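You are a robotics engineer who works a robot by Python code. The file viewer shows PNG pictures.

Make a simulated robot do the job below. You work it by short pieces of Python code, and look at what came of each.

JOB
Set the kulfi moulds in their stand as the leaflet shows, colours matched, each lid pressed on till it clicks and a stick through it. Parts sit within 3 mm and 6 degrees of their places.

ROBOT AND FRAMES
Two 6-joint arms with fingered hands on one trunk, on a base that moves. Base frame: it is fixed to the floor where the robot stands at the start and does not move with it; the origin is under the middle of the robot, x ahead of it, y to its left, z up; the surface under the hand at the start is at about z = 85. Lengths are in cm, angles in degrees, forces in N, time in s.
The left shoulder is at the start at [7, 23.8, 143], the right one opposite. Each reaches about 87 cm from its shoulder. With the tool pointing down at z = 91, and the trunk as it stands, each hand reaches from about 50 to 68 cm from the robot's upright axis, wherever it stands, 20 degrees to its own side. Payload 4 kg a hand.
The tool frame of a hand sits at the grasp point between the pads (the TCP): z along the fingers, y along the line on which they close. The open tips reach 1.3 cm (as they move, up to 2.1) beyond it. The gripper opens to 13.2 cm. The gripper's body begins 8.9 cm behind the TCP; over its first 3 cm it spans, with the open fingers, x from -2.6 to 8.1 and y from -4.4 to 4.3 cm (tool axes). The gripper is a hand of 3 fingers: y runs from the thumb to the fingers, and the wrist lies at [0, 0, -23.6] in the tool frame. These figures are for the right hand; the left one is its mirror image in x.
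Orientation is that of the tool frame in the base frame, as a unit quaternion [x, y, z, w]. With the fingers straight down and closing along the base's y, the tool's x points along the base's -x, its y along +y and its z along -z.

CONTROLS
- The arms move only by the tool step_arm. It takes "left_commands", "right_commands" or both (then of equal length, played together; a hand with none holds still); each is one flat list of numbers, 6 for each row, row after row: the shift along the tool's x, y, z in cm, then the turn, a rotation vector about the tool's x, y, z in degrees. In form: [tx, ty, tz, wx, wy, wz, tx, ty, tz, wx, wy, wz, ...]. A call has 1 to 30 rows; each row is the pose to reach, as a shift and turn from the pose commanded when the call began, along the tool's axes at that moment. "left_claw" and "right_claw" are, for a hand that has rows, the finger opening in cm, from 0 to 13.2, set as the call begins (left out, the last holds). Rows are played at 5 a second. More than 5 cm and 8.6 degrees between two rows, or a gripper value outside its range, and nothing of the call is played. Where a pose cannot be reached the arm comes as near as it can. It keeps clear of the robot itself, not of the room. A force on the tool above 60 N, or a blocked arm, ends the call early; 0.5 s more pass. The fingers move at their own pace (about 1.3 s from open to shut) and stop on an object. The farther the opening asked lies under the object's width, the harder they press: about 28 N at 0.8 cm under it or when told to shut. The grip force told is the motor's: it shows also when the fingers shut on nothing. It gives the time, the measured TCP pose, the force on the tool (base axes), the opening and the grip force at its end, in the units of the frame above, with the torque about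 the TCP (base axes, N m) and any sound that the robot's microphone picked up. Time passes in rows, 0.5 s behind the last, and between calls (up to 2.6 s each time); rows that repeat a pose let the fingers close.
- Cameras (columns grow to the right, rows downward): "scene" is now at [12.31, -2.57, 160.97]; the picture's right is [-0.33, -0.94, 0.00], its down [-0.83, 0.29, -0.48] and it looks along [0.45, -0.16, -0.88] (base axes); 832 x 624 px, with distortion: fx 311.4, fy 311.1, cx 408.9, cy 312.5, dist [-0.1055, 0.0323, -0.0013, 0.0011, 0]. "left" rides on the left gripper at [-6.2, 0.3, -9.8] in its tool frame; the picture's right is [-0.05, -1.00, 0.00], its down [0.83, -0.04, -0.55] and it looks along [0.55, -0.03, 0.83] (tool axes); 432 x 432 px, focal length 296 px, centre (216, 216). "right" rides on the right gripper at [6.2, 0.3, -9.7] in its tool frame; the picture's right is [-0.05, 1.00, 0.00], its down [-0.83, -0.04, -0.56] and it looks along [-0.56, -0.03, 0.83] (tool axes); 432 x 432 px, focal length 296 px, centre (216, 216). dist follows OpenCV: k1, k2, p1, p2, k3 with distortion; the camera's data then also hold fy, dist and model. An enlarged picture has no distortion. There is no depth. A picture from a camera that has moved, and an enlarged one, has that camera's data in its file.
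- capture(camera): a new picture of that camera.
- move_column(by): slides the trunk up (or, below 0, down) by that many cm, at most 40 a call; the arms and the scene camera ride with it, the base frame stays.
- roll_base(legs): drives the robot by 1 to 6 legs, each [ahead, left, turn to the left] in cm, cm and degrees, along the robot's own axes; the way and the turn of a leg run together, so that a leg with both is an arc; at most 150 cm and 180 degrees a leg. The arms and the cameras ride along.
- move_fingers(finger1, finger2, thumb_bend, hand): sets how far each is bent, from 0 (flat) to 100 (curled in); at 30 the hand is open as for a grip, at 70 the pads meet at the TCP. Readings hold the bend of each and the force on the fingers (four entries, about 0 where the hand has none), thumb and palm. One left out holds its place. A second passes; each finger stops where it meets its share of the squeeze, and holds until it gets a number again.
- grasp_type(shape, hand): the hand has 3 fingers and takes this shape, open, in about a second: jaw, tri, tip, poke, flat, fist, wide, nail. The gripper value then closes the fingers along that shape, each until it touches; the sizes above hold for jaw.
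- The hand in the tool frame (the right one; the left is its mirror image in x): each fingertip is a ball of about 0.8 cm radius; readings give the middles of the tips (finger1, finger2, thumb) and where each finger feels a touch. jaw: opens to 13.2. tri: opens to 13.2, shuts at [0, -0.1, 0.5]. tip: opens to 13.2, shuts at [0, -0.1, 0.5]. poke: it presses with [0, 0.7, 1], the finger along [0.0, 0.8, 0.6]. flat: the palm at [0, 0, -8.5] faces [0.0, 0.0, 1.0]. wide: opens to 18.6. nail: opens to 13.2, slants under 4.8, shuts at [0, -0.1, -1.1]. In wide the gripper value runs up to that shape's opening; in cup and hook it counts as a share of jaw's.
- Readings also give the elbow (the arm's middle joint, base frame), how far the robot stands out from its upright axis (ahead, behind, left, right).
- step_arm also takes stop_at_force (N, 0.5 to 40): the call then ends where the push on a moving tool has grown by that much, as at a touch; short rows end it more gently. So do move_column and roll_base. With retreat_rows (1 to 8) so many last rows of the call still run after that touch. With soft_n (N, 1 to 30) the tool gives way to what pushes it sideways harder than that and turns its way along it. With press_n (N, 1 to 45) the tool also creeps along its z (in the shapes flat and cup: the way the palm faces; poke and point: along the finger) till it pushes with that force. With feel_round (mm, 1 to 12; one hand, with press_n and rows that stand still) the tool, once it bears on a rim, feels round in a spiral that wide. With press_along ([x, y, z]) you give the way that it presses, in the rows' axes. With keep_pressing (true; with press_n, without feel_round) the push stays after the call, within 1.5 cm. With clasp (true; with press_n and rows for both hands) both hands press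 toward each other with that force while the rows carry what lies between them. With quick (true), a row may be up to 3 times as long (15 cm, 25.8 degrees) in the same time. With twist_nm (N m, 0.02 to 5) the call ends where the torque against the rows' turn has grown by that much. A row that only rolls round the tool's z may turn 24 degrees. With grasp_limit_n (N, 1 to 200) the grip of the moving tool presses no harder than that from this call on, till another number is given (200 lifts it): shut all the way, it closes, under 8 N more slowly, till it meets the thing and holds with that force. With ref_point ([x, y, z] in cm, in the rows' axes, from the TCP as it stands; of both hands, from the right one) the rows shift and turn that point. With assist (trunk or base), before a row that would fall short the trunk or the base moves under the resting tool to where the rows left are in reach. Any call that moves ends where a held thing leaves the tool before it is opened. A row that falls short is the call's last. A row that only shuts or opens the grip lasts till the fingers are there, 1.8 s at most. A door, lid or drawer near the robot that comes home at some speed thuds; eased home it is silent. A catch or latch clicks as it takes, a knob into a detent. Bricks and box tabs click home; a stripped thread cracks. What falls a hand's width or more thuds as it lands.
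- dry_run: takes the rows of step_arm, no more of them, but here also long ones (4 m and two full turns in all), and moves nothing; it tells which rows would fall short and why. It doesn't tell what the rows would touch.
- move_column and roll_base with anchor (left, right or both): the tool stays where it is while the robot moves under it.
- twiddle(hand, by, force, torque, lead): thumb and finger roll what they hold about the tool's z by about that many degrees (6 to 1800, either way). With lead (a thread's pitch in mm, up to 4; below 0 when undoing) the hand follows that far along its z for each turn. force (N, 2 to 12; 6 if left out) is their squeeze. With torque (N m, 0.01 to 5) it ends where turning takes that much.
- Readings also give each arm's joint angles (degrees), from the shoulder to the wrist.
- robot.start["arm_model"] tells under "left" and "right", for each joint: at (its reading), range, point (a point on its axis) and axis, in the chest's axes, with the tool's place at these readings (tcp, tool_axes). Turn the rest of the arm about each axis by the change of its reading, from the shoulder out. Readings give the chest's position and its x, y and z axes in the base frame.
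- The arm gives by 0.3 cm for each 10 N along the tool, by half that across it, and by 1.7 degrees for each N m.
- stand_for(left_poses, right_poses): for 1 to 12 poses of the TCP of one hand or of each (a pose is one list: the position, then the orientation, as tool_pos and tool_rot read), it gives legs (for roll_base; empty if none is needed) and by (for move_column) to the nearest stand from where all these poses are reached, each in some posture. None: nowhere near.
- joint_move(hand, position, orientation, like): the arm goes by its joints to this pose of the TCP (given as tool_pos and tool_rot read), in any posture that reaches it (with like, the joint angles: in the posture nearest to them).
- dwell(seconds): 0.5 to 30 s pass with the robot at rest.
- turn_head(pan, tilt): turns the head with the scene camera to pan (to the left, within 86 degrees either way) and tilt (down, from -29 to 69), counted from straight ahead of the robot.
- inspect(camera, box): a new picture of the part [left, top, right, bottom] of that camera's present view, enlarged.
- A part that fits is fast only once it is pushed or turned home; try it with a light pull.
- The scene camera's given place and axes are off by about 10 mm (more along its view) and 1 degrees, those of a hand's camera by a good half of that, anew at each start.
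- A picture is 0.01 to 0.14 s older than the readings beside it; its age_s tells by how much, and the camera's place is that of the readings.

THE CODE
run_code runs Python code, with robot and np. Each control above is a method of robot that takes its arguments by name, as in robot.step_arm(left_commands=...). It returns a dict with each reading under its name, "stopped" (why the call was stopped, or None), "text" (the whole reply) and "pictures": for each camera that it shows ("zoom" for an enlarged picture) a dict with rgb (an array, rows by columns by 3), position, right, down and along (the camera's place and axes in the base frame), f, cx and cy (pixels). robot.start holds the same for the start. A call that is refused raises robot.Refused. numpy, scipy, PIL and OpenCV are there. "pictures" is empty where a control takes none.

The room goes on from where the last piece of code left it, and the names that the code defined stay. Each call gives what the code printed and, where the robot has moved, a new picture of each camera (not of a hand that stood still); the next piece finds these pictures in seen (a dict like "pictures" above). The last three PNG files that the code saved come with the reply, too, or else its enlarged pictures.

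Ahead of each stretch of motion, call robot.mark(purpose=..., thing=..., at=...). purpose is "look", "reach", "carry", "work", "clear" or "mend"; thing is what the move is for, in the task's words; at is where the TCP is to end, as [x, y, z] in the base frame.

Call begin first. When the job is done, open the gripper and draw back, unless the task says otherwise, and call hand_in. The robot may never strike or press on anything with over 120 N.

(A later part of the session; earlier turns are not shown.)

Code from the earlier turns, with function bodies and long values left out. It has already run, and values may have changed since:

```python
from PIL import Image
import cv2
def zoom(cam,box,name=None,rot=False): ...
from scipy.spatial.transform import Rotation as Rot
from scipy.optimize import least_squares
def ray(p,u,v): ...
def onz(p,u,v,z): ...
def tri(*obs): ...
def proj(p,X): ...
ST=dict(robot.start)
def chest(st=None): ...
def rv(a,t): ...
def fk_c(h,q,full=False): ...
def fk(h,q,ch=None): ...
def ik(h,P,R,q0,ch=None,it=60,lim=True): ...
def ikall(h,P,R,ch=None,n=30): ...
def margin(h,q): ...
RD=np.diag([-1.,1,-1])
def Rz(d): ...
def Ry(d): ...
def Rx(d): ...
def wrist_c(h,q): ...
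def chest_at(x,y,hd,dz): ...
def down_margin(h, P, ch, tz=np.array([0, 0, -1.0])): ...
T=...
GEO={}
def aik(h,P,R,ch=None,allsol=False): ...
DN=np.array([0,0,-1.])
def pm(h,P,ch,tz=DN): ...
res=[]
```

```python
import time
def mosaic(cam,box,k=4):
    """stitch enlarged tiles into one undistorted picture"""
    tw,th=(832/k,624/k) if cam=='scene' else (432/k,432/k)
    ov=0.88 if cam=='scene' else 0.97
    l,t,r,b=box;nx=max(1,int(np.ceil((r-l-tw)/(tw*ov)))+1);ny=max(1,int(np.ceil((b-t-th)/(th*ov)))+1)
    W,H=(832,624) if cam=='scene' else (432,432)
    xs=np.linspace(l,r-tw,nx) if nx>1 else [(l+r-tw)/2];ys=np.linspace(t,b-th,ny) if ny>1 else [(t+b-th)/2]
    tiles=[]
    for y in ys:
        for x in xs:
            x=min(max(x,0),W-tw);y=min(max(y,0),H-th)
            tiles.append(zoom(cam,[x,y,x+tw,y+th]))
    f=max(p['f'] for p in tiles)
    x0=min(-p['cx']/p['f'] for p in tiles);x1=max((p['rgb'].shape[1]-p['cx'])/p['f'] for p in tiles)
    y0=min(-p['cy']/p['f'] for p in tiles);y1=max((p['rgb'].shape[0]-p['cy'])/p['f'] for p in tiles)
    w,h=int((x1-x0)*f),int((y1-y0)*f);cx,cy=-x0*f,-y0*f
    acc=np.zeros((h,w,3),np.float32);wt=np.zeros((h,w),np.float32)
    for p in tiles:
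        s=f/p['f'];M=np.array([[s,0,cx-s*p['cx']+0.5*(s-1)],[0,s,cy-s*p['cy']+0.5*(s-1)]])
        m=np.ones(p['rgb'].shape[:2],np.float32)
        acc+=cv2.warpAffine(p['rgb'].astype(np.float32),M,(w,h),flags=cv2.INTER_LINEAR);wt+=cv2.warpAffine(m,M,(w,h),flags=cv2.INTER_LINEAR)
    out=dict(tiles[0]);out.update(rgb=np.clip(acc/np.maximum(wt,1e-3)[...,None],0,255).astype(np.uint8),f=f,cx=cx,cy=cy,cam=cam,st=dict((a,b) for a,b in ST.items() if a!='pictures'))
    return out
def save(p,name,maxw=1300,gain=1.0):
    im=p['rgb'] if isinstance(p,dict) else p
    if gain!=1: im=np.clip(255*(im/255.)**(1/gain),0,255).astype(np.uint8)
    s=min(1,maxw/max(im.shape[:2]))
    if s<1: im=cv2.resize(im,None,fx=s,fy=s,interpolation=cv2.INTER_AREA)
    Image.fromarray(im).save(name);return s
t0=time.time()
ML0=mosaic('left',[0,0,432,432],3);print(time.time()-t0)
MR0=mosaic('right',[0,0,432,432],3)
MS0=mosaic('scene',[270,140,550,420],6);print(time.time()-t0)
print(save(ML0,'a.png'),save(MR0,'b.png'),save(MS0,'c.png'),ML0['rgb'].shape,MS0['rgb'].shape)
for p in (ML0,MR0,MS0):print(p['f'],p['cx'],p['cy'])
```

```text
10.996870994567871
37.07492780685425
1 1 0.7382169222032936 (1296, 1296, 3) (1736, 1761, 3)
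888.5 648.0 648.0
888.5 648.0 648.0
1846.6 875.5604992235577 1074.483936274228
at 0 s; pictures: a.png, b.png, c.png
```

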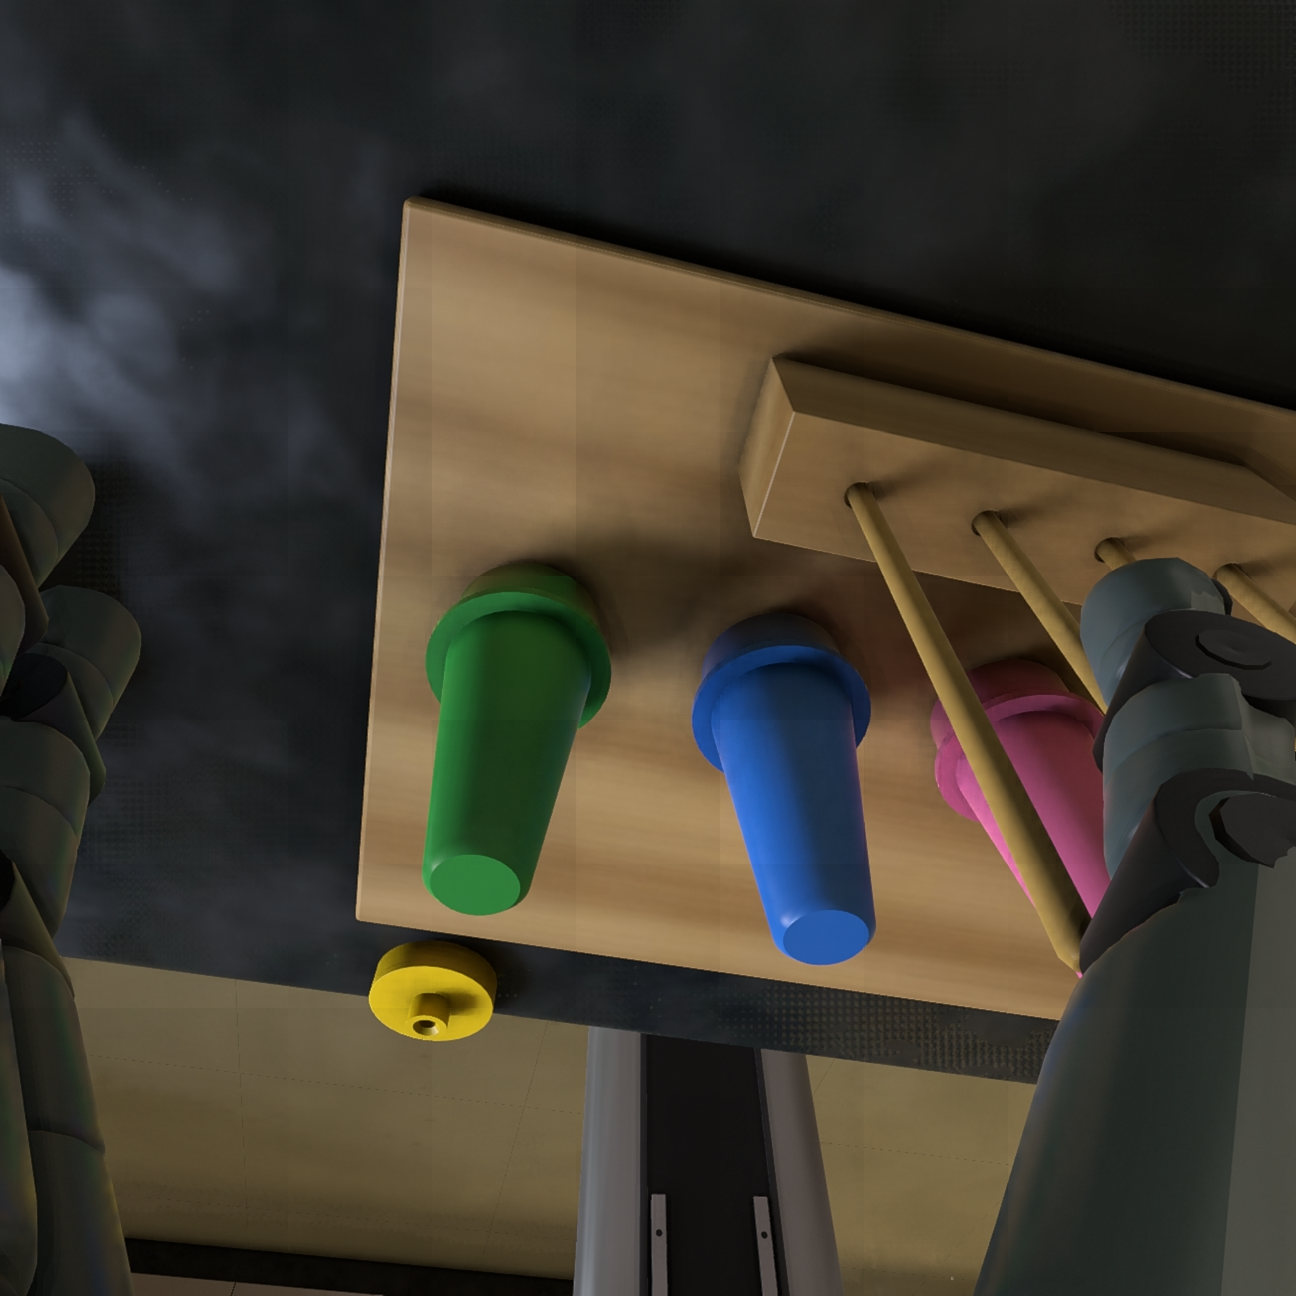

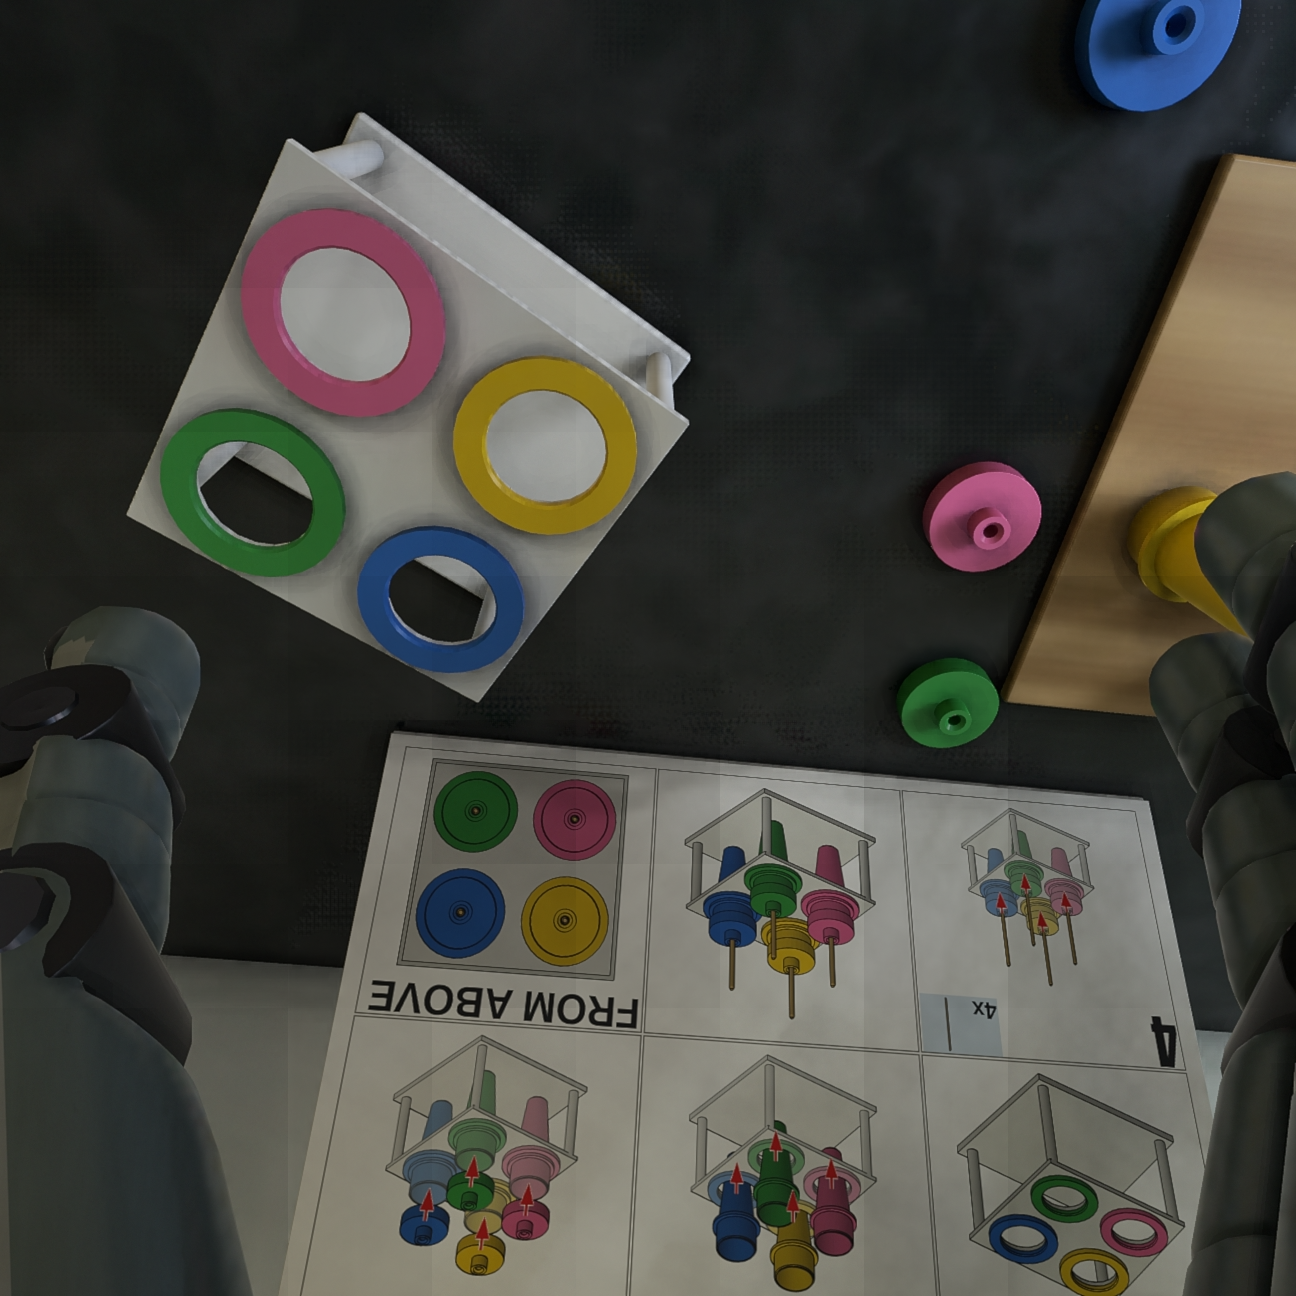

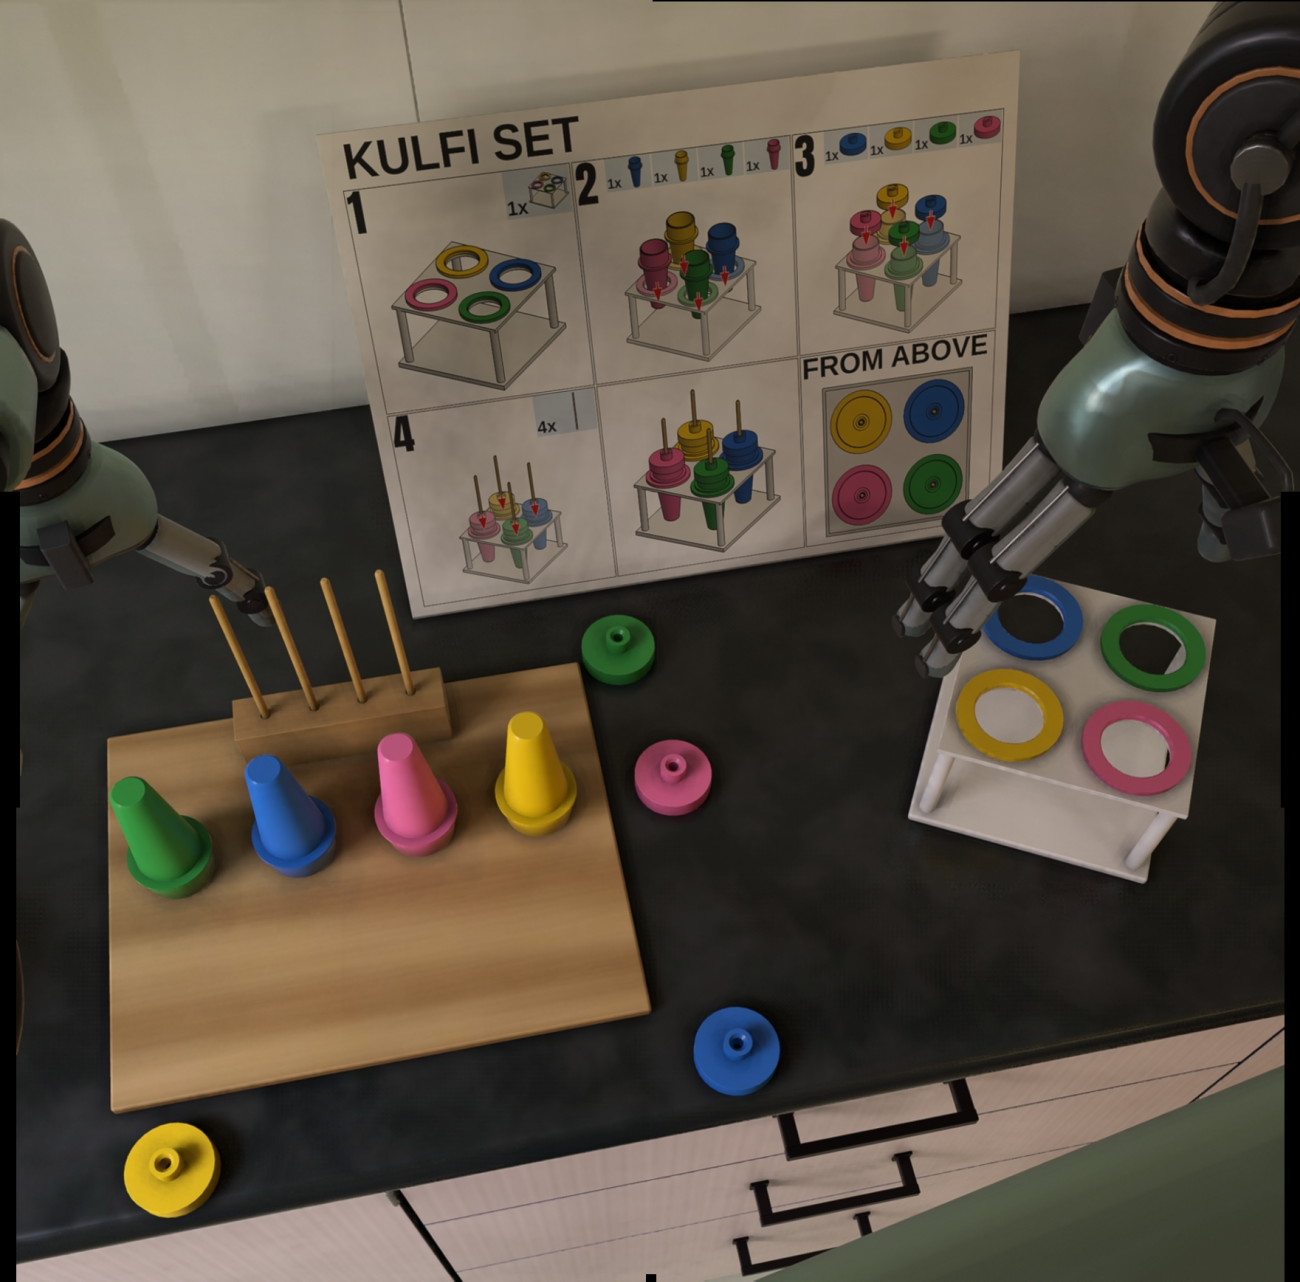

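```python
from scipy.ndimage import map_coordinates, gaussian_filter
COR=dict(scene=np.zeros(6),left=np.zeros(6),right=np.zeros(6))
UP=np.array([0,0,1.])
def cp(p,cor=None,extra=None):
    cor=(COR if cor is None else cor)[p['cam']]
    M=np.c_[p['right'],p['down'],p['along']];U,_,Vt=np.linalg.svd(M);M=U@Vt
    o=np.array(p['position'])+M@cor[:3];M=M@Rot.from_rotvec(np.radians(cor[3:6])).as_matrix()
    if extra is not None:
        o=o+extra[:3];M=Rot.from_rotvec(np.radians(extra[3:6])).as_matrix()@M
    q=dict(p);q.update(position=o,right=M[:,0],down=M[:,1],along=M[:,2],cx=p['cx']-0.5,cy=p['cy']-0.5);return q
def basis(n,toward):
    n=np.array(n,float)/np.linalg.norm(n);a=toward-n*(toward@n);a/=np.linalg.norm(a);return a,np.cross(n,a)
def cpts(q,C,n,r,ang):
    a,b=basis(n,q['position']-C);t=np.radians(ang)[:,None];return C+r*(np.cos(t)*a+np.sin(t)*b)
def imf(p):
    if '_f' not in p: p['_f']=gaussian_filter(np.sqrt(p['rgb'].astype(np.float32)/255),(0.8,0.8,0))
    return p['_f']
def search(p,uv,tn,w,thr=0.004):
    nm=np.c_[tn[:,1],-tn[:,0]];s=np.arange(-w,w+.01,.5);F=imf(p)
    P=uv[:,None,None,:]+s[None,:,None,None]*nm[:,None,None,:]+np.arange(-2,3)[None,None,:,None]*tn[:,None,None,:]
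    pr=np.stack([map_coordinates(F[...,c],[P[...,1],P[...,0]],order=1,mode='nearest').mean(2) for c in range(3)],-1)
    g=np.linalg.norm(pr[:,2:]-pr[:,:-2],axis=2);ss=s[1:-1];k=(g*np.exp(-0.5*(ss/(1.2*w))**2)).argmax(1);out=[]
    H,W=F.shape[:2]
    for i,j in enumerate(k):
        if 0<j<len(ss)-1 and g[i,j]>thr and 3<uv[i,0]<W-3 and 3<uv[i,1]<H-3:
            den=g[i,j-1]-2*g[i,j]+g[i,j+1];d=np.clip(0.5*(g[i,j-1]-g[i,j+1])/den,-1,1) if den<0 else 0
            out.append(uv[i]+(ss[j]+0.5*d)*nm[i])
    return np.array(out).reshape(-1,2)
def edges(p,q,C,n,r,rg=(0,360),w=6,step=6):
    imf(p);ang=np.concatenate([np.arange(rg[i],rg[i+1],step) for i in range(0,len(rg),2)])
    uv=proj(q,cpts(q,C,n,r,ang));tn=proj(q,cpts(q,C,n,r,ang+1))-uv;tn/=np.linalg.norm(tn,axis=1)[:,None]
    return search(p,uv,tn,w)
def cres(q,E,C,n,r):
    if len(E)==0:return np.zeros(0)
    n=np.asarray(n,float);d=q['along']+((E[:,0:1]-q['cx'])*q['right']+(E[:,1:2]-q['cy'])*q['down'])/q['f']
    X=q['position']+d*(((C-q['position'])@n)/(d@n))[:,None];u=X-C;u/=np.linalg.norm(u,axis=1)[:,None]
    Y=C+r*u;a=proj(q,Y);tn=proj(q,Y+0.01*np.cross(n,u))-a;tn/=np.linalg.norm(tn,axis=1)[:,None]
    return (E-a)[:,0]*tn[:,1]-(E-a)[:,1]*tn[:,0]
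def draw(im,uv,col=(255,0,0),dots=False):
    if dots:
        for x,y in uv:cv2.circle(im,(int(round(x*8)),int(round(y*8))),10,col,-1,cv2.LINE_AA,3)
    else:cv2.polylines(im,[np.round(uv*8).astype(np.int32)],False,col,1,cv2.LINE_AA,3)
k=1/0.73822
PT={ # name: {pic: uv}
'tg':{'L0':(474,885),'S0':(128*k,793*k)},'tb':{'L0':(825,937),'S0':(262*k,770*k)},
'bfl':{'L0':(408,203),'S0':(108*k,739*k)},'bnl':{'L0':(360,918),'S0':(112*k,1109*k)},
'bfr':{'R0':(1005,700),'S0':(577*k,663*k)},'bnr':{'R0':(1229,156),'S0':(650*k,1009*k)},
'k1':{'L0':(794,411),'S0':(233*k,701*k)},'k2':{'L0':(755,538),'S0':(234*k,740*k)},
'h1':{'L0':(860,495),'S0':(264*k,714*k)},'h2':{'L0':(987,522),'S0':(311*k,707*k)},'h3':{'L0':(1111,551),'S0':(360*k,699*k)},
'lg':{'R0':(955,719),'S0':(618*k,636*k)},'lp':{'R0':(991,531),'S0':(673*k,766*k)},'lb':{'R0':(1177,22),'S0':(738*k,1043*k)},'ly':{'L0':(427,1025),'S0':(164*k,1163*k)},
'c1':{'R0':(290,140),'S0':(1186*k,816*k)},'c2':{'R0':(689,422),'S0':(938*k,747*k)},'c3':{'R0':(127,515),'S0':(1215*k,620*k)},
'd1':{'R0':(361,114),'S0':(1146*k,878*k)},'d2':{'R0':(690,357),'S0':(909*k,816*k)},'leaf':{'R0':(1149,800),'S0':(413*k,617*k)}}
PIC={'L0':ML0,'R0':MR0,'S0':MS0}
names=list(PT);X0=np.array([tri(*[(cp(PIC[a]),*uv) for a,uv in PT[n].items()])[0] for n in names])
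groups=[['tg','tb'],['bfl','bnl','bfr','bnr'],['k1','k2','h1','h2','h3'],['lg','lp','lb','ly'],['c1','c2','c3'],['d1','d2']]
def f(x):
    cor=dict(scene=x[:6],left=x[6:12],right=x[12:18]);X=dict(zip(names,x[18:].reshape(-1,3)));Q={a:cp(p,cor) for a,p in PIC.items()}
    r=[x[:6]/[.6,.6,1,.6,.6,.6],x[6:18]/.35]
    for n in names:
        for a,uv in PT[n].items():r.append((proj(Q[a],X[n])[0]-uv)/1.5)
    for g in groups:r.append([(X[a][2]-X[g[0]][2])/.03 for a in g[1:]])
    r.append((X['c1']-X['d1'])[:2]/.1);r.append((X['c2']-X['d2'])[:2]/.1)
    return np.concatenate(r)
s=least_squares(f,np.r_[np.zeros(18),X0.ravel()],loss='soft_l1');x=s.x
print(s.cost,x[:18].reshape(3,6));XP=dict(zip(names,x[18:].reshape(-1,3)))
for n in names:print(n,XP[n])
COR=dict(scene=x[:6].copy(),left=x[6:12].copy(),right=x[12:18].copy())
cov=np.linalg.inv(s.jac.T@s.jac);print(np.sqrt(np.diag(cov))[:24].reshape(4,6))
```

```text
14.764371298215547 [[-0.33  0.04 -0.85  0.25  0.4   0.99]
 [ 0.06  0.14 -0.11 -0.13 -0.02 -0.45]
 [-0.04 -0.07  0.29  0.21 -0.   -0.03]]
tg [56.1  12.12 95.62]
tb [54.95  4.82 95.62]
bfl [67.06 14.66 85.84]
bnl [42.62 18.7  85.84]
bfr [ 62.   -15.75  85.84]
bnr [ 37.51 -11.79  85.83]
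k1 [64.23  6.12 89.93]
k2 [61.32  6.56 89.93]
h1 [62.49  4.42 89.93]
h2 [62.01  1.52 89.93]
h3 [61.48 -1.45 89.93]
lg [ 62.08 -18.73  87.23]
lp [ 51.55 -18.59  87.24]
lb [ 33.37 -15.51  87.24]
ly [38.11 16.23 87.23]
c1 [ 34.92 -43.06  93.67]
c2 [ 43.75 -31.94  93.67]
c3 [ 46.08 -51.95  93.67]
d1 [ 34.67 -43.12  85.78]
d2 [ 43.74 -31.59  85.78]
leaf [69.45 -6.5  85.91]
[[0.44 0.39 0.64 0.26 0.29 0.25]
 [0.31 0.36 0.29 0.32 0.26 0.34]
 [0.32 0.28 0.36 0.25 0.28 0.27]
 [0.3  0.33 0.34 0.29 0.3  0.34]]
at 0 s; pictures: none, as the robot has not moved
```

```python
Q={a:cp(p) for a,p in PIC.items()}
MO={c:onz(Q['S0'],u*k,v*k,95.62)[:2] for c,(u,v) in dict(g=(128,793),b=(262,770),p=(395,747),y=(526,726)).items()}
RI={c:onz(Q['R0'],u,v,94.0)[:2] for c,(u,v) in dict(g=(253,494),b=(441,600),p=(344,316),y=(546,447)).items()}
LI={c:XP['l'+c][:2] for c in 'gbpy'}
print(MO,RI,LI)
DIM=dict(zt=95.62,rt=0.85,zc=88.0,rc=2.35,zb=85.84,rm=2.05,zr=94.0,ro=3.15,ri=2.05,zl=86.4,rl=2.25,zk=87.23,rk=0.75,zs=85.2)
def circles(MO,RI,LI,D):
    L=[]
    for c in 'gbpy':
        for a in (['L0','S0'] if c in 'gb' else ['S0']):
            L+=[(a,np.r_[MO[c],D['zt']],D['rt'],(0,360) if a=='S0' else (-100,100)),(a,np.r_[MO[c],D['zc']],D['rc'],(-110,110)),(a,np.r_[MO[c],D['zb']],D['rm'],(-55,55))]
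        for a in ['R0','S0']:
            if (a,c)!=('S0','b'):L+=[(a,np.r_[RI[c],D['zr']],D['ro'],(100,260)),(a,np.r_[RI[c],D['zr']],D['ri'],(0,360))]
        for a in ['S0','L0' if c=='y' else 'R0']:
            L+=[(a,np.r_[LI[c],D['zl']],D['rl'],(0,360)),(a,np.r_[LI[c],D['zk']],D['rk'],(0,360)),(a,np.r_[LI[c],D['zs']],D['rl'],(-70,70))]
    return L
def overlay(L,PIC,Q,E=None):
    ims={a:np.clip(255*(p['rgb']/255.)**0.7,0,255).astype(np.uint8).copy() for a,p in PIC.items()}
    for i,(a,C,r,rg) in enumerate(L):
        draw(ims[a],proj(Q[a],cpts(Q[a],C,UP,r,np.arange(rg[0],rg[1]+1,4))),(255,255,255))
    return ims
ims=overlay(circles(MO,RI,LI,DIM),PIC,Q)
save(cv2.resize(ims['L0'][520:1070,340:920],None,fx=2,fy=2,interpolation=cv2.INTER_CUBIC),'a.png');save(ims['R0'][0:780,100:1296],'b.png');save(ims['S0'][750:1680,120:1700],'c.png',1600)
```

```text
{'g': array([56.11, 12.1 ]), 'b': array([54.93,  4.83]), 'p': array([53.76, -2.52]), 'y': array([52.48, -9.87])} {'g': array([ 45.4 , -47.12]), 'b': array([ 49.95, -41.37]), 'p': array([ 39.69, -42.56]), 'y': array([ 44.22, -36.79])} {'g': array([ 62.08, -18.73]), 'b': array([ 33.37, -15.51]), 'p': array([ 51.55, -18.59]), 'y': array([38.11, 16.23])}
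at 0 s; pictures: a.png, b.png, c.png
```

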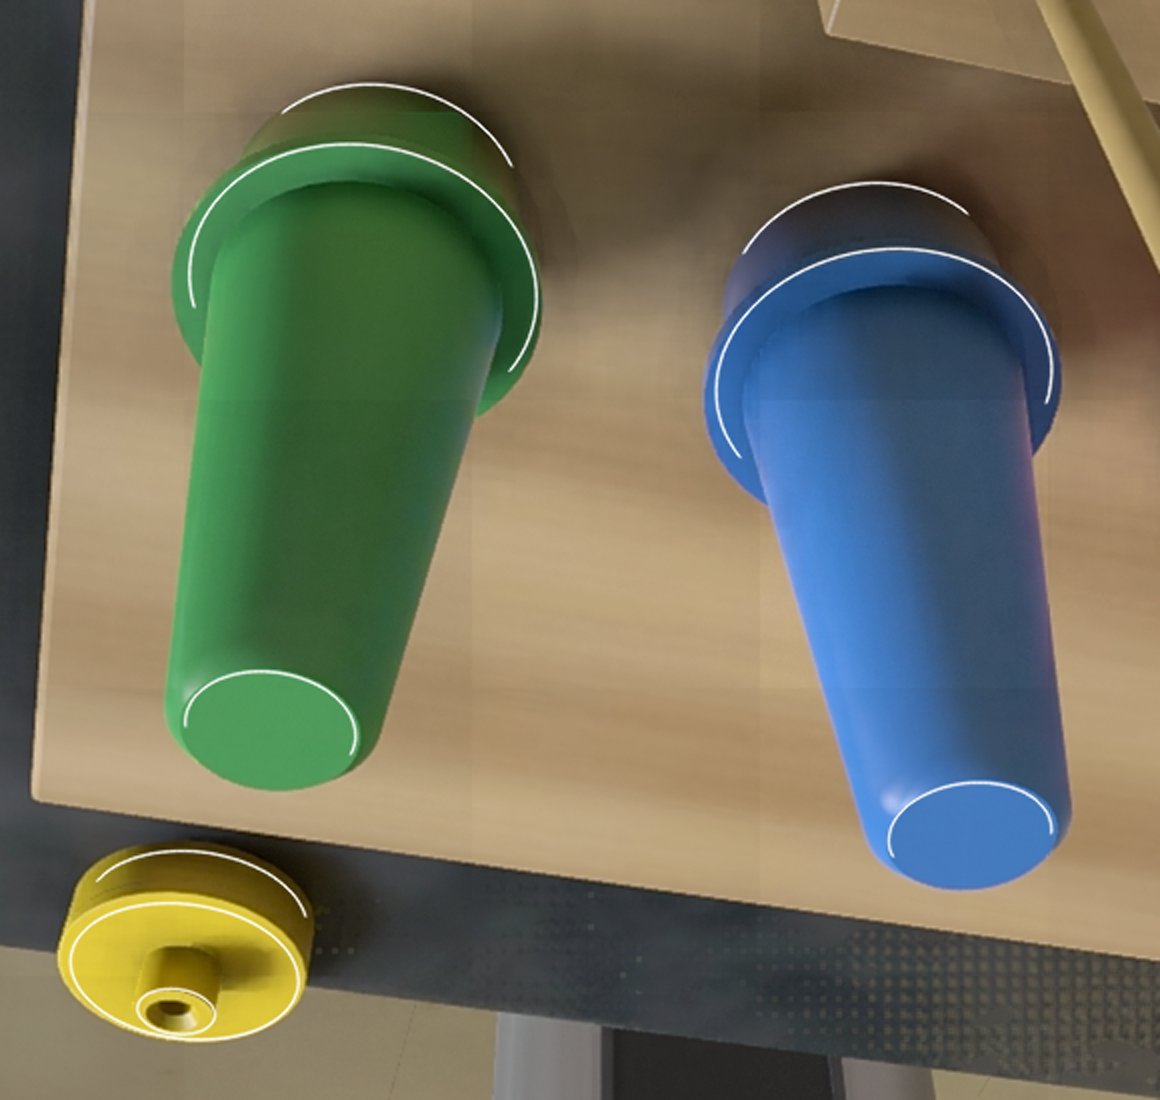

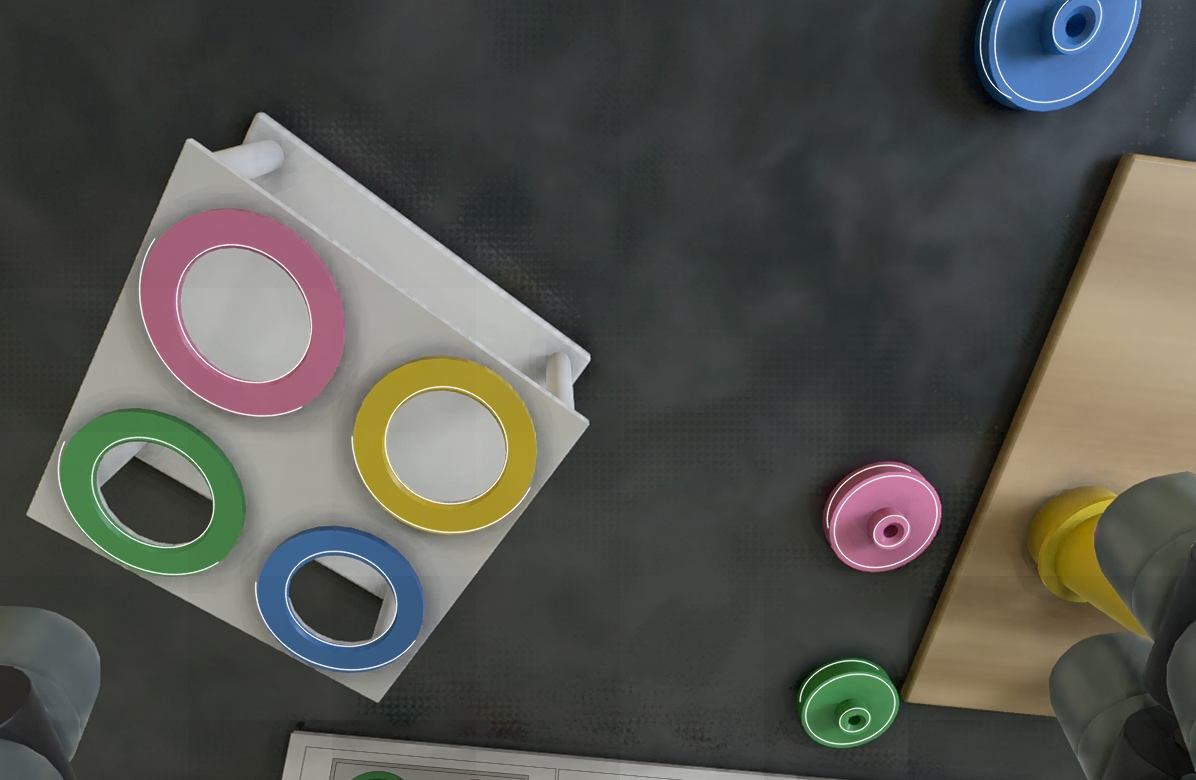

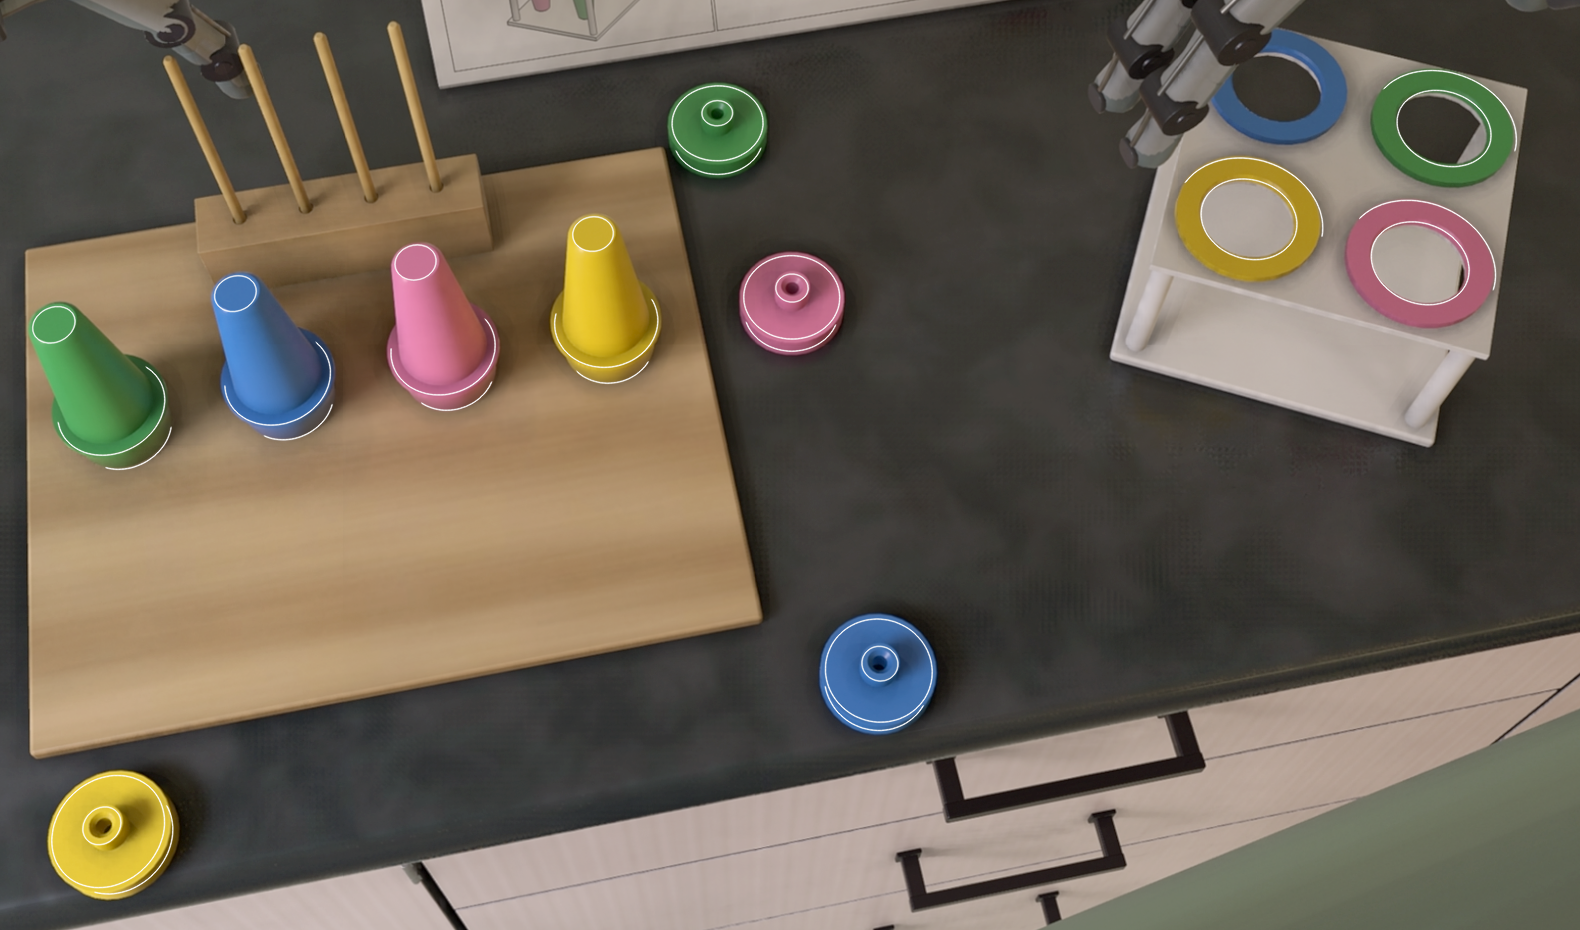

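```python
DIM.update(rc=2.5,zc=88.05,rl=2.4,zl=86.3,zs=85.05,rm=2.07)
dk=list(DIM)
def unpack(x):
    cor=dict(scene=x[:6],left=x[6:12],right=x[12:18]);i=18+3*len(names);X=dict(zip(names,x[18:i].reshape(-1,3)))
    xy=x[i:i+24].reshape(3,4,2);return cor,X,[dict(zip('gbpy',a)) for a in xy],dict(zip(dk,x[i+24:]))
x=np.r_[COR['scene'],COR['left'],COR['right'],np.array([XP[n] for n in names]).ravel(),np.array([[d[c] for c in 'gbpy'] for d in (MO,RI,LI)]).ravel(),[DIM[a] for a in dk]]
for w in (4,3):
    cor,X,(a1,a2,a3),D=unpack(x);Q={a:cp(p,cor) for a,p in PIC.items()}
    EE=[edges(PIC[a],Q[a],C,UP,r,rg,w,10) for a,C,r,rg in circles(a1,a2,a3,D)]
    def f2(x):
        cor,X,(a1,a2,a3),D=unpack(x);Q={a:cp(p,cor) for a,p in PIC.items()}
        return np.concatenate([f(x[:18+3*len(names)])*0.6]+[cres(Q[a],E,C,UP,r)/1.5 for E,(a,C,r,rg) in zip(EE,circles(a1,a2,a3,D))]+[(x[:6]/[.6,.6,1,.6,.6,.6])*.8,x[6:18]/.35*.8])
    s=least_squares(f2,x,loss='soft_l1',max_nfev=8);x=s.x;print(s.cost,len(s.fun))
COR,XP,(MO,RI,LI),DIM=unpack(x)
print(COR,MO,RI,LI,{a:round(b,2) for a,b in DIM.items()},sep='\n')
Q={a:cp(p) for a,p in PIC.items()}
for a,b in ('yb','bg','gp','py'):print(np.linalg.norm(RI[a]-RI[b]))
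print(tri((Q['S0'],214*k,598*k),(Q['L0'],1075,950)))
```

```text
219.33101594658683 1376
133.04124664240663 1478
{'scene': array([-0.7 ,  0.22, -0.84,  0.32,  0.73,  0.99]), 'left': array([ 0.08,  0.19, -0.12, -0.05,  0.35, -0.26]), 'right': array([-0.12, -0.03,  0.32,  0.45, -0.13, -0.06])}
{'g': array([56.09, 11.99]), 'b': array([54.86,  4.67]), 'p': array([53.63, -2.64]), 'y': array([52.39, -9.96])}
{'g': array([ 45.51, -47.4 ]), 'b': array([ 50.12, -41.59]), 'p': array([ 39.71, -42.78]), 'y': array([ 44.3, -37. ])}
{'g': array([ 62.06, -18.88]), 'b': array([ 33.35, -15.59]), 'p': array([ 51.52, -18.74]), 'y': array([38.07, 16.11])}
{'zt': np.float64(95.63), 'rt': np.float64(0.91), 'zc': np.float64(88.11), 'rc': np.float64(2.51), 'zb': np.float64(85.85), 'rm': np.float64(2.08), 'zr': np.float64(93.64), 'ro': np.float64(3.2), 'ri': np.float64(1.99), 'zl': np.float64(86.21), 'rl': np.float64(2.46), 'zk': np.float64(87.2), 'rk': np.float64(0.8), 'zs': np.float64(85.02)}
7.418155732899059
7.419931370669166
7.411237454167009
7.384007058383296
(array([ 62.39,   4.21, 101.63]), [0.06, 0.06])
at 0 s; pictures: none, as the robot has not moved
```

```python
res=[]
for dz in (6,3,0):
 for x_ in range(-16,3,2):
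  for y in range(-24,9,2):
    if x_>0.15*y+0.5:continue
    for hd in (-25,-20,-15,-10,-5,0):
      ch=chest_at(x_,y,hd,dz);m={}
      for c in 'gy':
        for z in (93,104):m['m'+c+str(z)]=pm('left',np.r_[MO[c],z],ch)
      for c in 'gbpy':
        for z in (95,108):m['r'+c+str(z)]=pm('right',np.r_[RI[c],z],ch)
      res.append((min(m.values()),x_,y,hd,dz,m))
res.sort(key=lambda r:-r[0])
for r in res[:10]:print(np.round(r[0],1),r[1:5],{k_:int(v) for k_,v in r[5].items()})
print()
for r in [r for r in res if r[3]==0][:4]+[r for r in res if r[3]==-10][:4]+[r for r in res if r[2]==0][:3]:print(np.round(r[0],1),r[1:5],{k_:int(v) for k_,v in r[5].items()})
```

```text
1.2 (-6, -14, -15, 6) {'mg93': 32, 'mg104': 13, 'my93': 17, 'my104': 9, 'rg95': 17, 'rg108': 7, 'rb95': 6, 'rb108': 9, 'rp95': 12, 'rp108': 1, 'ry95': 6, 'ry108': 2}
0.9 (-4, -2, -15, 6) {'mg93': 28, 'mg104': 9, 'my93': 6, 'my104': 2, 'rg95': 27, 'rg108': 9, 'rb95': 7, 'rb108': 13, 'rp95': 22, 'rp108': 0, 'ry95': 20, 'ry108': 3}
0.9 (-8, -18, -10, 6) {'mg93': 15, 'mg104': 17, 'my93': 17, 'my104': 13, 'rg95': 18, 'rg108': 6, 'rb95': 9, 'rb108': 10, 'rp95': 12, 'rp108': 0, 'ry95': 6, 'ry108': 2}
0.9 (-6, -12, -15, 6) {'mg93': 31, 'mg104': 12, 'my93': 15, 'my104': 10, 'rg95': 19, 'rg108': 7, 'rb95': 3, 'rb108': 11, 'rp95': 15, 'rp108': 0, 'ry95': 8, 'ry108': 4}
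0.8 (-2, -2, -20, 6) {'mg93': 25, 'mg104': 6, 'my93': 8, 'my104': 5, 'rg95': 25, 'rg108': 9, 'rb95': 4, 'rb108': 13, 'rp95': 23, 'rp108': 0, 'ry95': 15, 'ry108': 4}
0.4 (-8, -16, -10, 6) {'mg93': 17, 'mg104': 17, 'my93': 15, 'my104': 14, 'rg95': 20, 'rg108': 6, 'rb95': 9, 'rb108': 13, 'rp95': 15, 'rp108': 0, 'ry95': 9, 'ry108': 5}
0.4 (-8, -10, -10, 6) {'mg93': 20, 'mg104': 15, 'my93': 10, 'my104': 8, 'rg95': 26, 'rg108': 8, 'rb95': 2, 'rb108': 13, 'rp95': 22, 'rp108': 0, 'ry95': 15, 'ry108': 4}
0.3 (-2, -4, -20, 6) {'mg93': 25, 'mg104': 7, 'my93': 10, 'my104': 7, 'rg95': 23, 'rg108': 8, 'rb95': 11, 'rb108': 12, 'rp95': 20, 'rp108': 0, 'ry95': 12, 'ry108': 4}
0.2 (-8, -14, -10, 6) {'mg93': 19, 'mg104': 16, 'my93': 13, 'my104': 12, 'rg95': 22, 'rg108': 6, 'rb95': 8, 'rb108': 13, 'rp95': 18, 'rp108': 0, 'ry95': 11, 'ry108': 5}
0.2 (-8, -12, -10, 6) {'mg93': 20, 'mg104': 16, 'my93': 12, 'my104': 9, 'rg95': 24, 'rg108': 7, 'rb95': 6, 'rb108': 13, 'rp95': 20, 'rp108': 0, 'ry95': 13, 'ry108': 5}

-3.1 (-4, -12, 0, 6) {'mg93': 20, 'mg104': 15, 'my93': 2, 'my104': -2, 'rg95': 22, 'rg108': 1, 'rb95': 24, 'rb108': 2, 'rp95': 18, 'rp108': -3, 'ry95': 19, 'ry108': -3}
-3.9 (-4, -10, 0, 6) {'mg93': 20, 'mg104': 15, 'my93': 0, 'my104': -3, 'rg95': 23, 'rg108': 3, 'rb95': 25, 'rb108': 3, 'rp95': 19, 'rp108': -1, 'ry95': 19, 'ry108': -2}
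-4.3 (-4, -24, 0, 6) {'mg93': 5, 'mg104': 18, 'my93': 12, 'my104': 10, 'rg95': 20, 'rg108': -2, 'rb95': 15, 'rb108': 2, 'rp95': 14, 'rp108': -4, 'ry95': 7, 'ry108': 1}
-4.4 (-2, -12, 0, 6) {'mg93': 23, 'mg104': 12, 'my93': 0, 'my104': -4, 'rg95': 21, 'rg108': 1, 'rb95': 22, 'rb108': 0, 'rp95': 18, 'rp108': -3, 'ry95': 18, 'ry108': -4}
0.9 (-8, -18, -10, 6) {'mg93': 15, 'mg104': 17, 'my93': 17, 'my104': 13, 'rg95': 18, 'rg108': 6, 'rb95': 9, 'rb108': 10, 'rp95': 12, 'rp108': 0, 'ry95': 6, 'ry108': 2}
0.4 (-8, -16, -10, 6) {'mg93': 17, 'mg104': 17, 'my93': 15, 'my104': 14, 'rg95': 20, 'rg108': 6, 'rb95': 9, 'rb108': 13, 'rp95': 15, 'rp108': 0, 'ry95': 9, 'ry108': 5}
0.4 (-8, -10, -10, 6) {'mg93': 20, 'mg104': 15, 'my93': 10, 'my104': 8, 'rg95': 26, 'rg108': 8, 'rb95': 2, 'rb108': 13, 'rp95': 22, 'rp108': 0, 'ry95': 15, 'ry108': 4}
0.2 (-8, -14, -10, 6) {'mg93': 19, 'mg104': 16, 'my93': 13, 'my104': 12, 'rg95': 22, 'rg108': 6, 'rb95': 8, 'rb108': 13, 'rp95': 18, 'rp108': 0, 'ry95': 11, 'ry108': 5}
-0.1 (0, 0, -20, 6) {'mg93': 24, 'mg104': 5, 'my93': 5, 'my104': 1, 'rg95': 28, 'rg108': 7, 'rb95': 19, 'rb108': 11, 'rp95': 22, 'rp108': 0, 'ry95': 17, 'ry108': 2}
-1.2 (-2, 0, -15, 6) {'mg93': 26, 'mg104': 7, 'my93': 3, 'my104': -1, 'rg95': 31, 'rg108': 8, 'rb95': 20, 'rb108': 10, 'rp95': 22, 'rp108': 0, 'ry95': 22, 'ry108': 1}
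-2.7 (-4, 0, -15, 3) {'mg93': 23, 'mg104': 4, 'my93': 3, 'my104': 0, 'rg95': 28, 'rg108': 6, 'rb95': 18, 'rb108': 9, 'rp95': 18, 'rp108': -2, 'ry95': 20, 'ry108': 0}
at 0 s; pictures: none, as the robot has not moved
```

```python
from scipy.interpolate import CubicSpline,PchipInterpolator
from scipy.spatial.transform import Slerp
def near(h,P,R,q0,ch=None):
    s=aik(h,P,R,ch)
    if not s:return None
    return min(s,key=lambda q:np.abs(q-q0)[[4,5]].sum())
QREF=np.array([20,0,0,70,0,-90,0.])
def handover_poses(hd,H,gap):
    # tool x of left points away from the robot (camera near side); right tool x toward the robot (camera near side)
    Rl=Rz(hd)@Rx(-90)@Rz(180)@RD; Rr=Rz(hd)@Rx(90)@RD
    return Rl,Rr
for (bx,by,hd) in [(-4,-6,-17),(-5,-8,-15),(-3,-4,-18)]:
    ch=chest_at(bx,by,hd,6);print('stand',bx,by,hd)
    Rl0=Rz(hd)@Rz(180)@RD;Rr0=Rz(hd)@RD
    for c in 'yg':
        for z in (93.5,105):print(' L',c,z,np.round(near('left',np.r_[MO[c],z],Rl0,QREF,ch)))
    for c in 'bpyg':
        for z in (95.5,107):print(' R',c,z,np.round(near('right',np.r_[RI[c],z],Rr0,QREF,ch)))
    Rl,Rr=handover_poses(hd,0,0)
    for fx in (44,50):
        H=np.array([bx,by,0])+Rz(hd)@[fx,0,109]
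        print(' H',H,np.round(near('left',H-3*Rl[:,2],Rl,QREF,ch)),np.round(near('right',H-3*Rr[:,2],Rr,QREF,ch)))
print(Rl,Rr)
```

```text
stand -4 -6 -17
 L y 93.5 [ 28. -12.   0.  56. -11. -85. -83.]
 L y 105 [  28.  -15.    0.   77.  -14. -105.  -86.]
 L g 93.5 [ 22.  13.   0.  66.  12. -88. -95.]
 L g 105 [  23.   17.    0.   85.   16. -107.  -92.]
 R b 95.5 [ 48.  -5.   0.  27.  -4. -75. -85.]
 R b 107 [  43.   -6.    0.   57.   -5. -100.  -87.]
 R p 95.5 [ 21.  -2.   0.  73.  -2. -93. -89.]
 R p 107 [  24.   -2.    0.   89.   -3. -113.  -90.]
 R y 95.5 [ 27. -10.   0.  62.  -9. -89. -85.]
 R y 107 [  29.  -12.    0.   80.  -11. -109.  -88.]
 R g 95.5 [ 37.   1.   0.  48.   1. -84. -91.]
 R g 107 [  37.    2.    0.   69.    1. -105.  -91.]
 H [ 38.08 -18.86 109.  ] [   7.    4.    0.   73.   94.  -91. -101.] [   7.    4.    0.   73.   93.  -91. -101.]
 H [ 43.82 -20.62 109.  ] [  20.    3.    0.   56.   93.  -92. -105.] [  20.    3.    0.   56.   92.  -92. -105.]
stand -5 -8 -15
 L y 93.5 [ 30. -12.   0.  53. -10. -84. -83.]
 L y 105 [  30.  -14.    0.   74.  -13. -104.  -86.]
 L g 93.5 [ 25.  13.   0.  60.  12. -86. -97.]
 L g 105 [  26.   16.    0.   80.   15. -106.  -93.]
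 R b 95.5 [ 47.  -5.   0.  29.  -4. -76. -85.]
 R b 107 [  43.   -6.    0.   58.   -5. -101.  -87.]
 R p 95.5 [ 20.  -2.   0.  74.  -3. -94. -89.]
 R p 107 [  23.   -3.    0.   90.   -3. -113.  -90.]
 R y 95.5 [ 27. -10.   0.  62.  -9. -90. -85.]
 R y 107 [  29.  -12.    0.   80.  -12. -109.  -88.]
 R g 95.5 [ 36.   1.   0.  50.   1. -85. -91.]
 R g 107 [  36.    1.    0.   70.    1. -106.  -91.]
 H [ 37.5  -19.39 109.  ] [   7.    4.    0.   73.   94.  -91. -101.] [   7.    4.    0.   73.   93.  -91. -101.]
 H [ 43.3  -20.94 109.  ] [  20.    3.    0.   56.   93.  -92. -105.] [  20.    3.    0.   56.   92.  -92. -105.]
stand -3 -4 -18
 L y 93.5 [ 27. -14.   0.  57. -12. -85. -83.]
 L y 105 [  27.  -17.    0.   77.  -16. -105.  -86.]
 L g 93.5 [ 19.  12.   0.  70.  12. -89. -94.]
 L g 105 [  21.   16.    0.   88.   15. -108.  -91.]
 R b 95.5 [ 47.  -4.   0.  28.  -3. -76. -86.]
 R b 107 [  43.   -5.    0.   58.   -4. -101.  -87.]
 R p 95.5 [ 21.  -0.   0.  73.  -0. -93. -90.]
 R p 107 [  24.   -0.    0.   89.   -1. -113.  -90.]
 R y 95.5 [ 27.  -8.   0.  63.  -8. -90. -86.]
 R y 107 [  29.  -10.    0.   81.  -10. -110.  -88.]
 R g 95.5 [ 37.   2.   0.  47.   2. -84. -92.]
 R g 107 [  37.    3.    0.   68.    2. -105.  -91.]
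 H [ 38.85 -17.6  109.  ] [   7.    4.    0.   73.   94.  -91. -101.] [   7.    4.    0.   73.   93.  -91. -101.]
 H [ 44.55 -19.45 109.  ] [  20.    3.    0.   56.   93.  -92. -105.] [  20.    3.    0.   56.   92.  -92. -105.]
[[ 0.95 -0.   -0.31]
 [-0.31 -0.   -0.95]
 [ 0.    1.   -0.  ]] [[-0.95  0.    0.31]
 [ 0.31  0.    0.95]
 [ 0.    1.   -0.  ]]
at 0 s; pictures: none, as the robot has not moved
```

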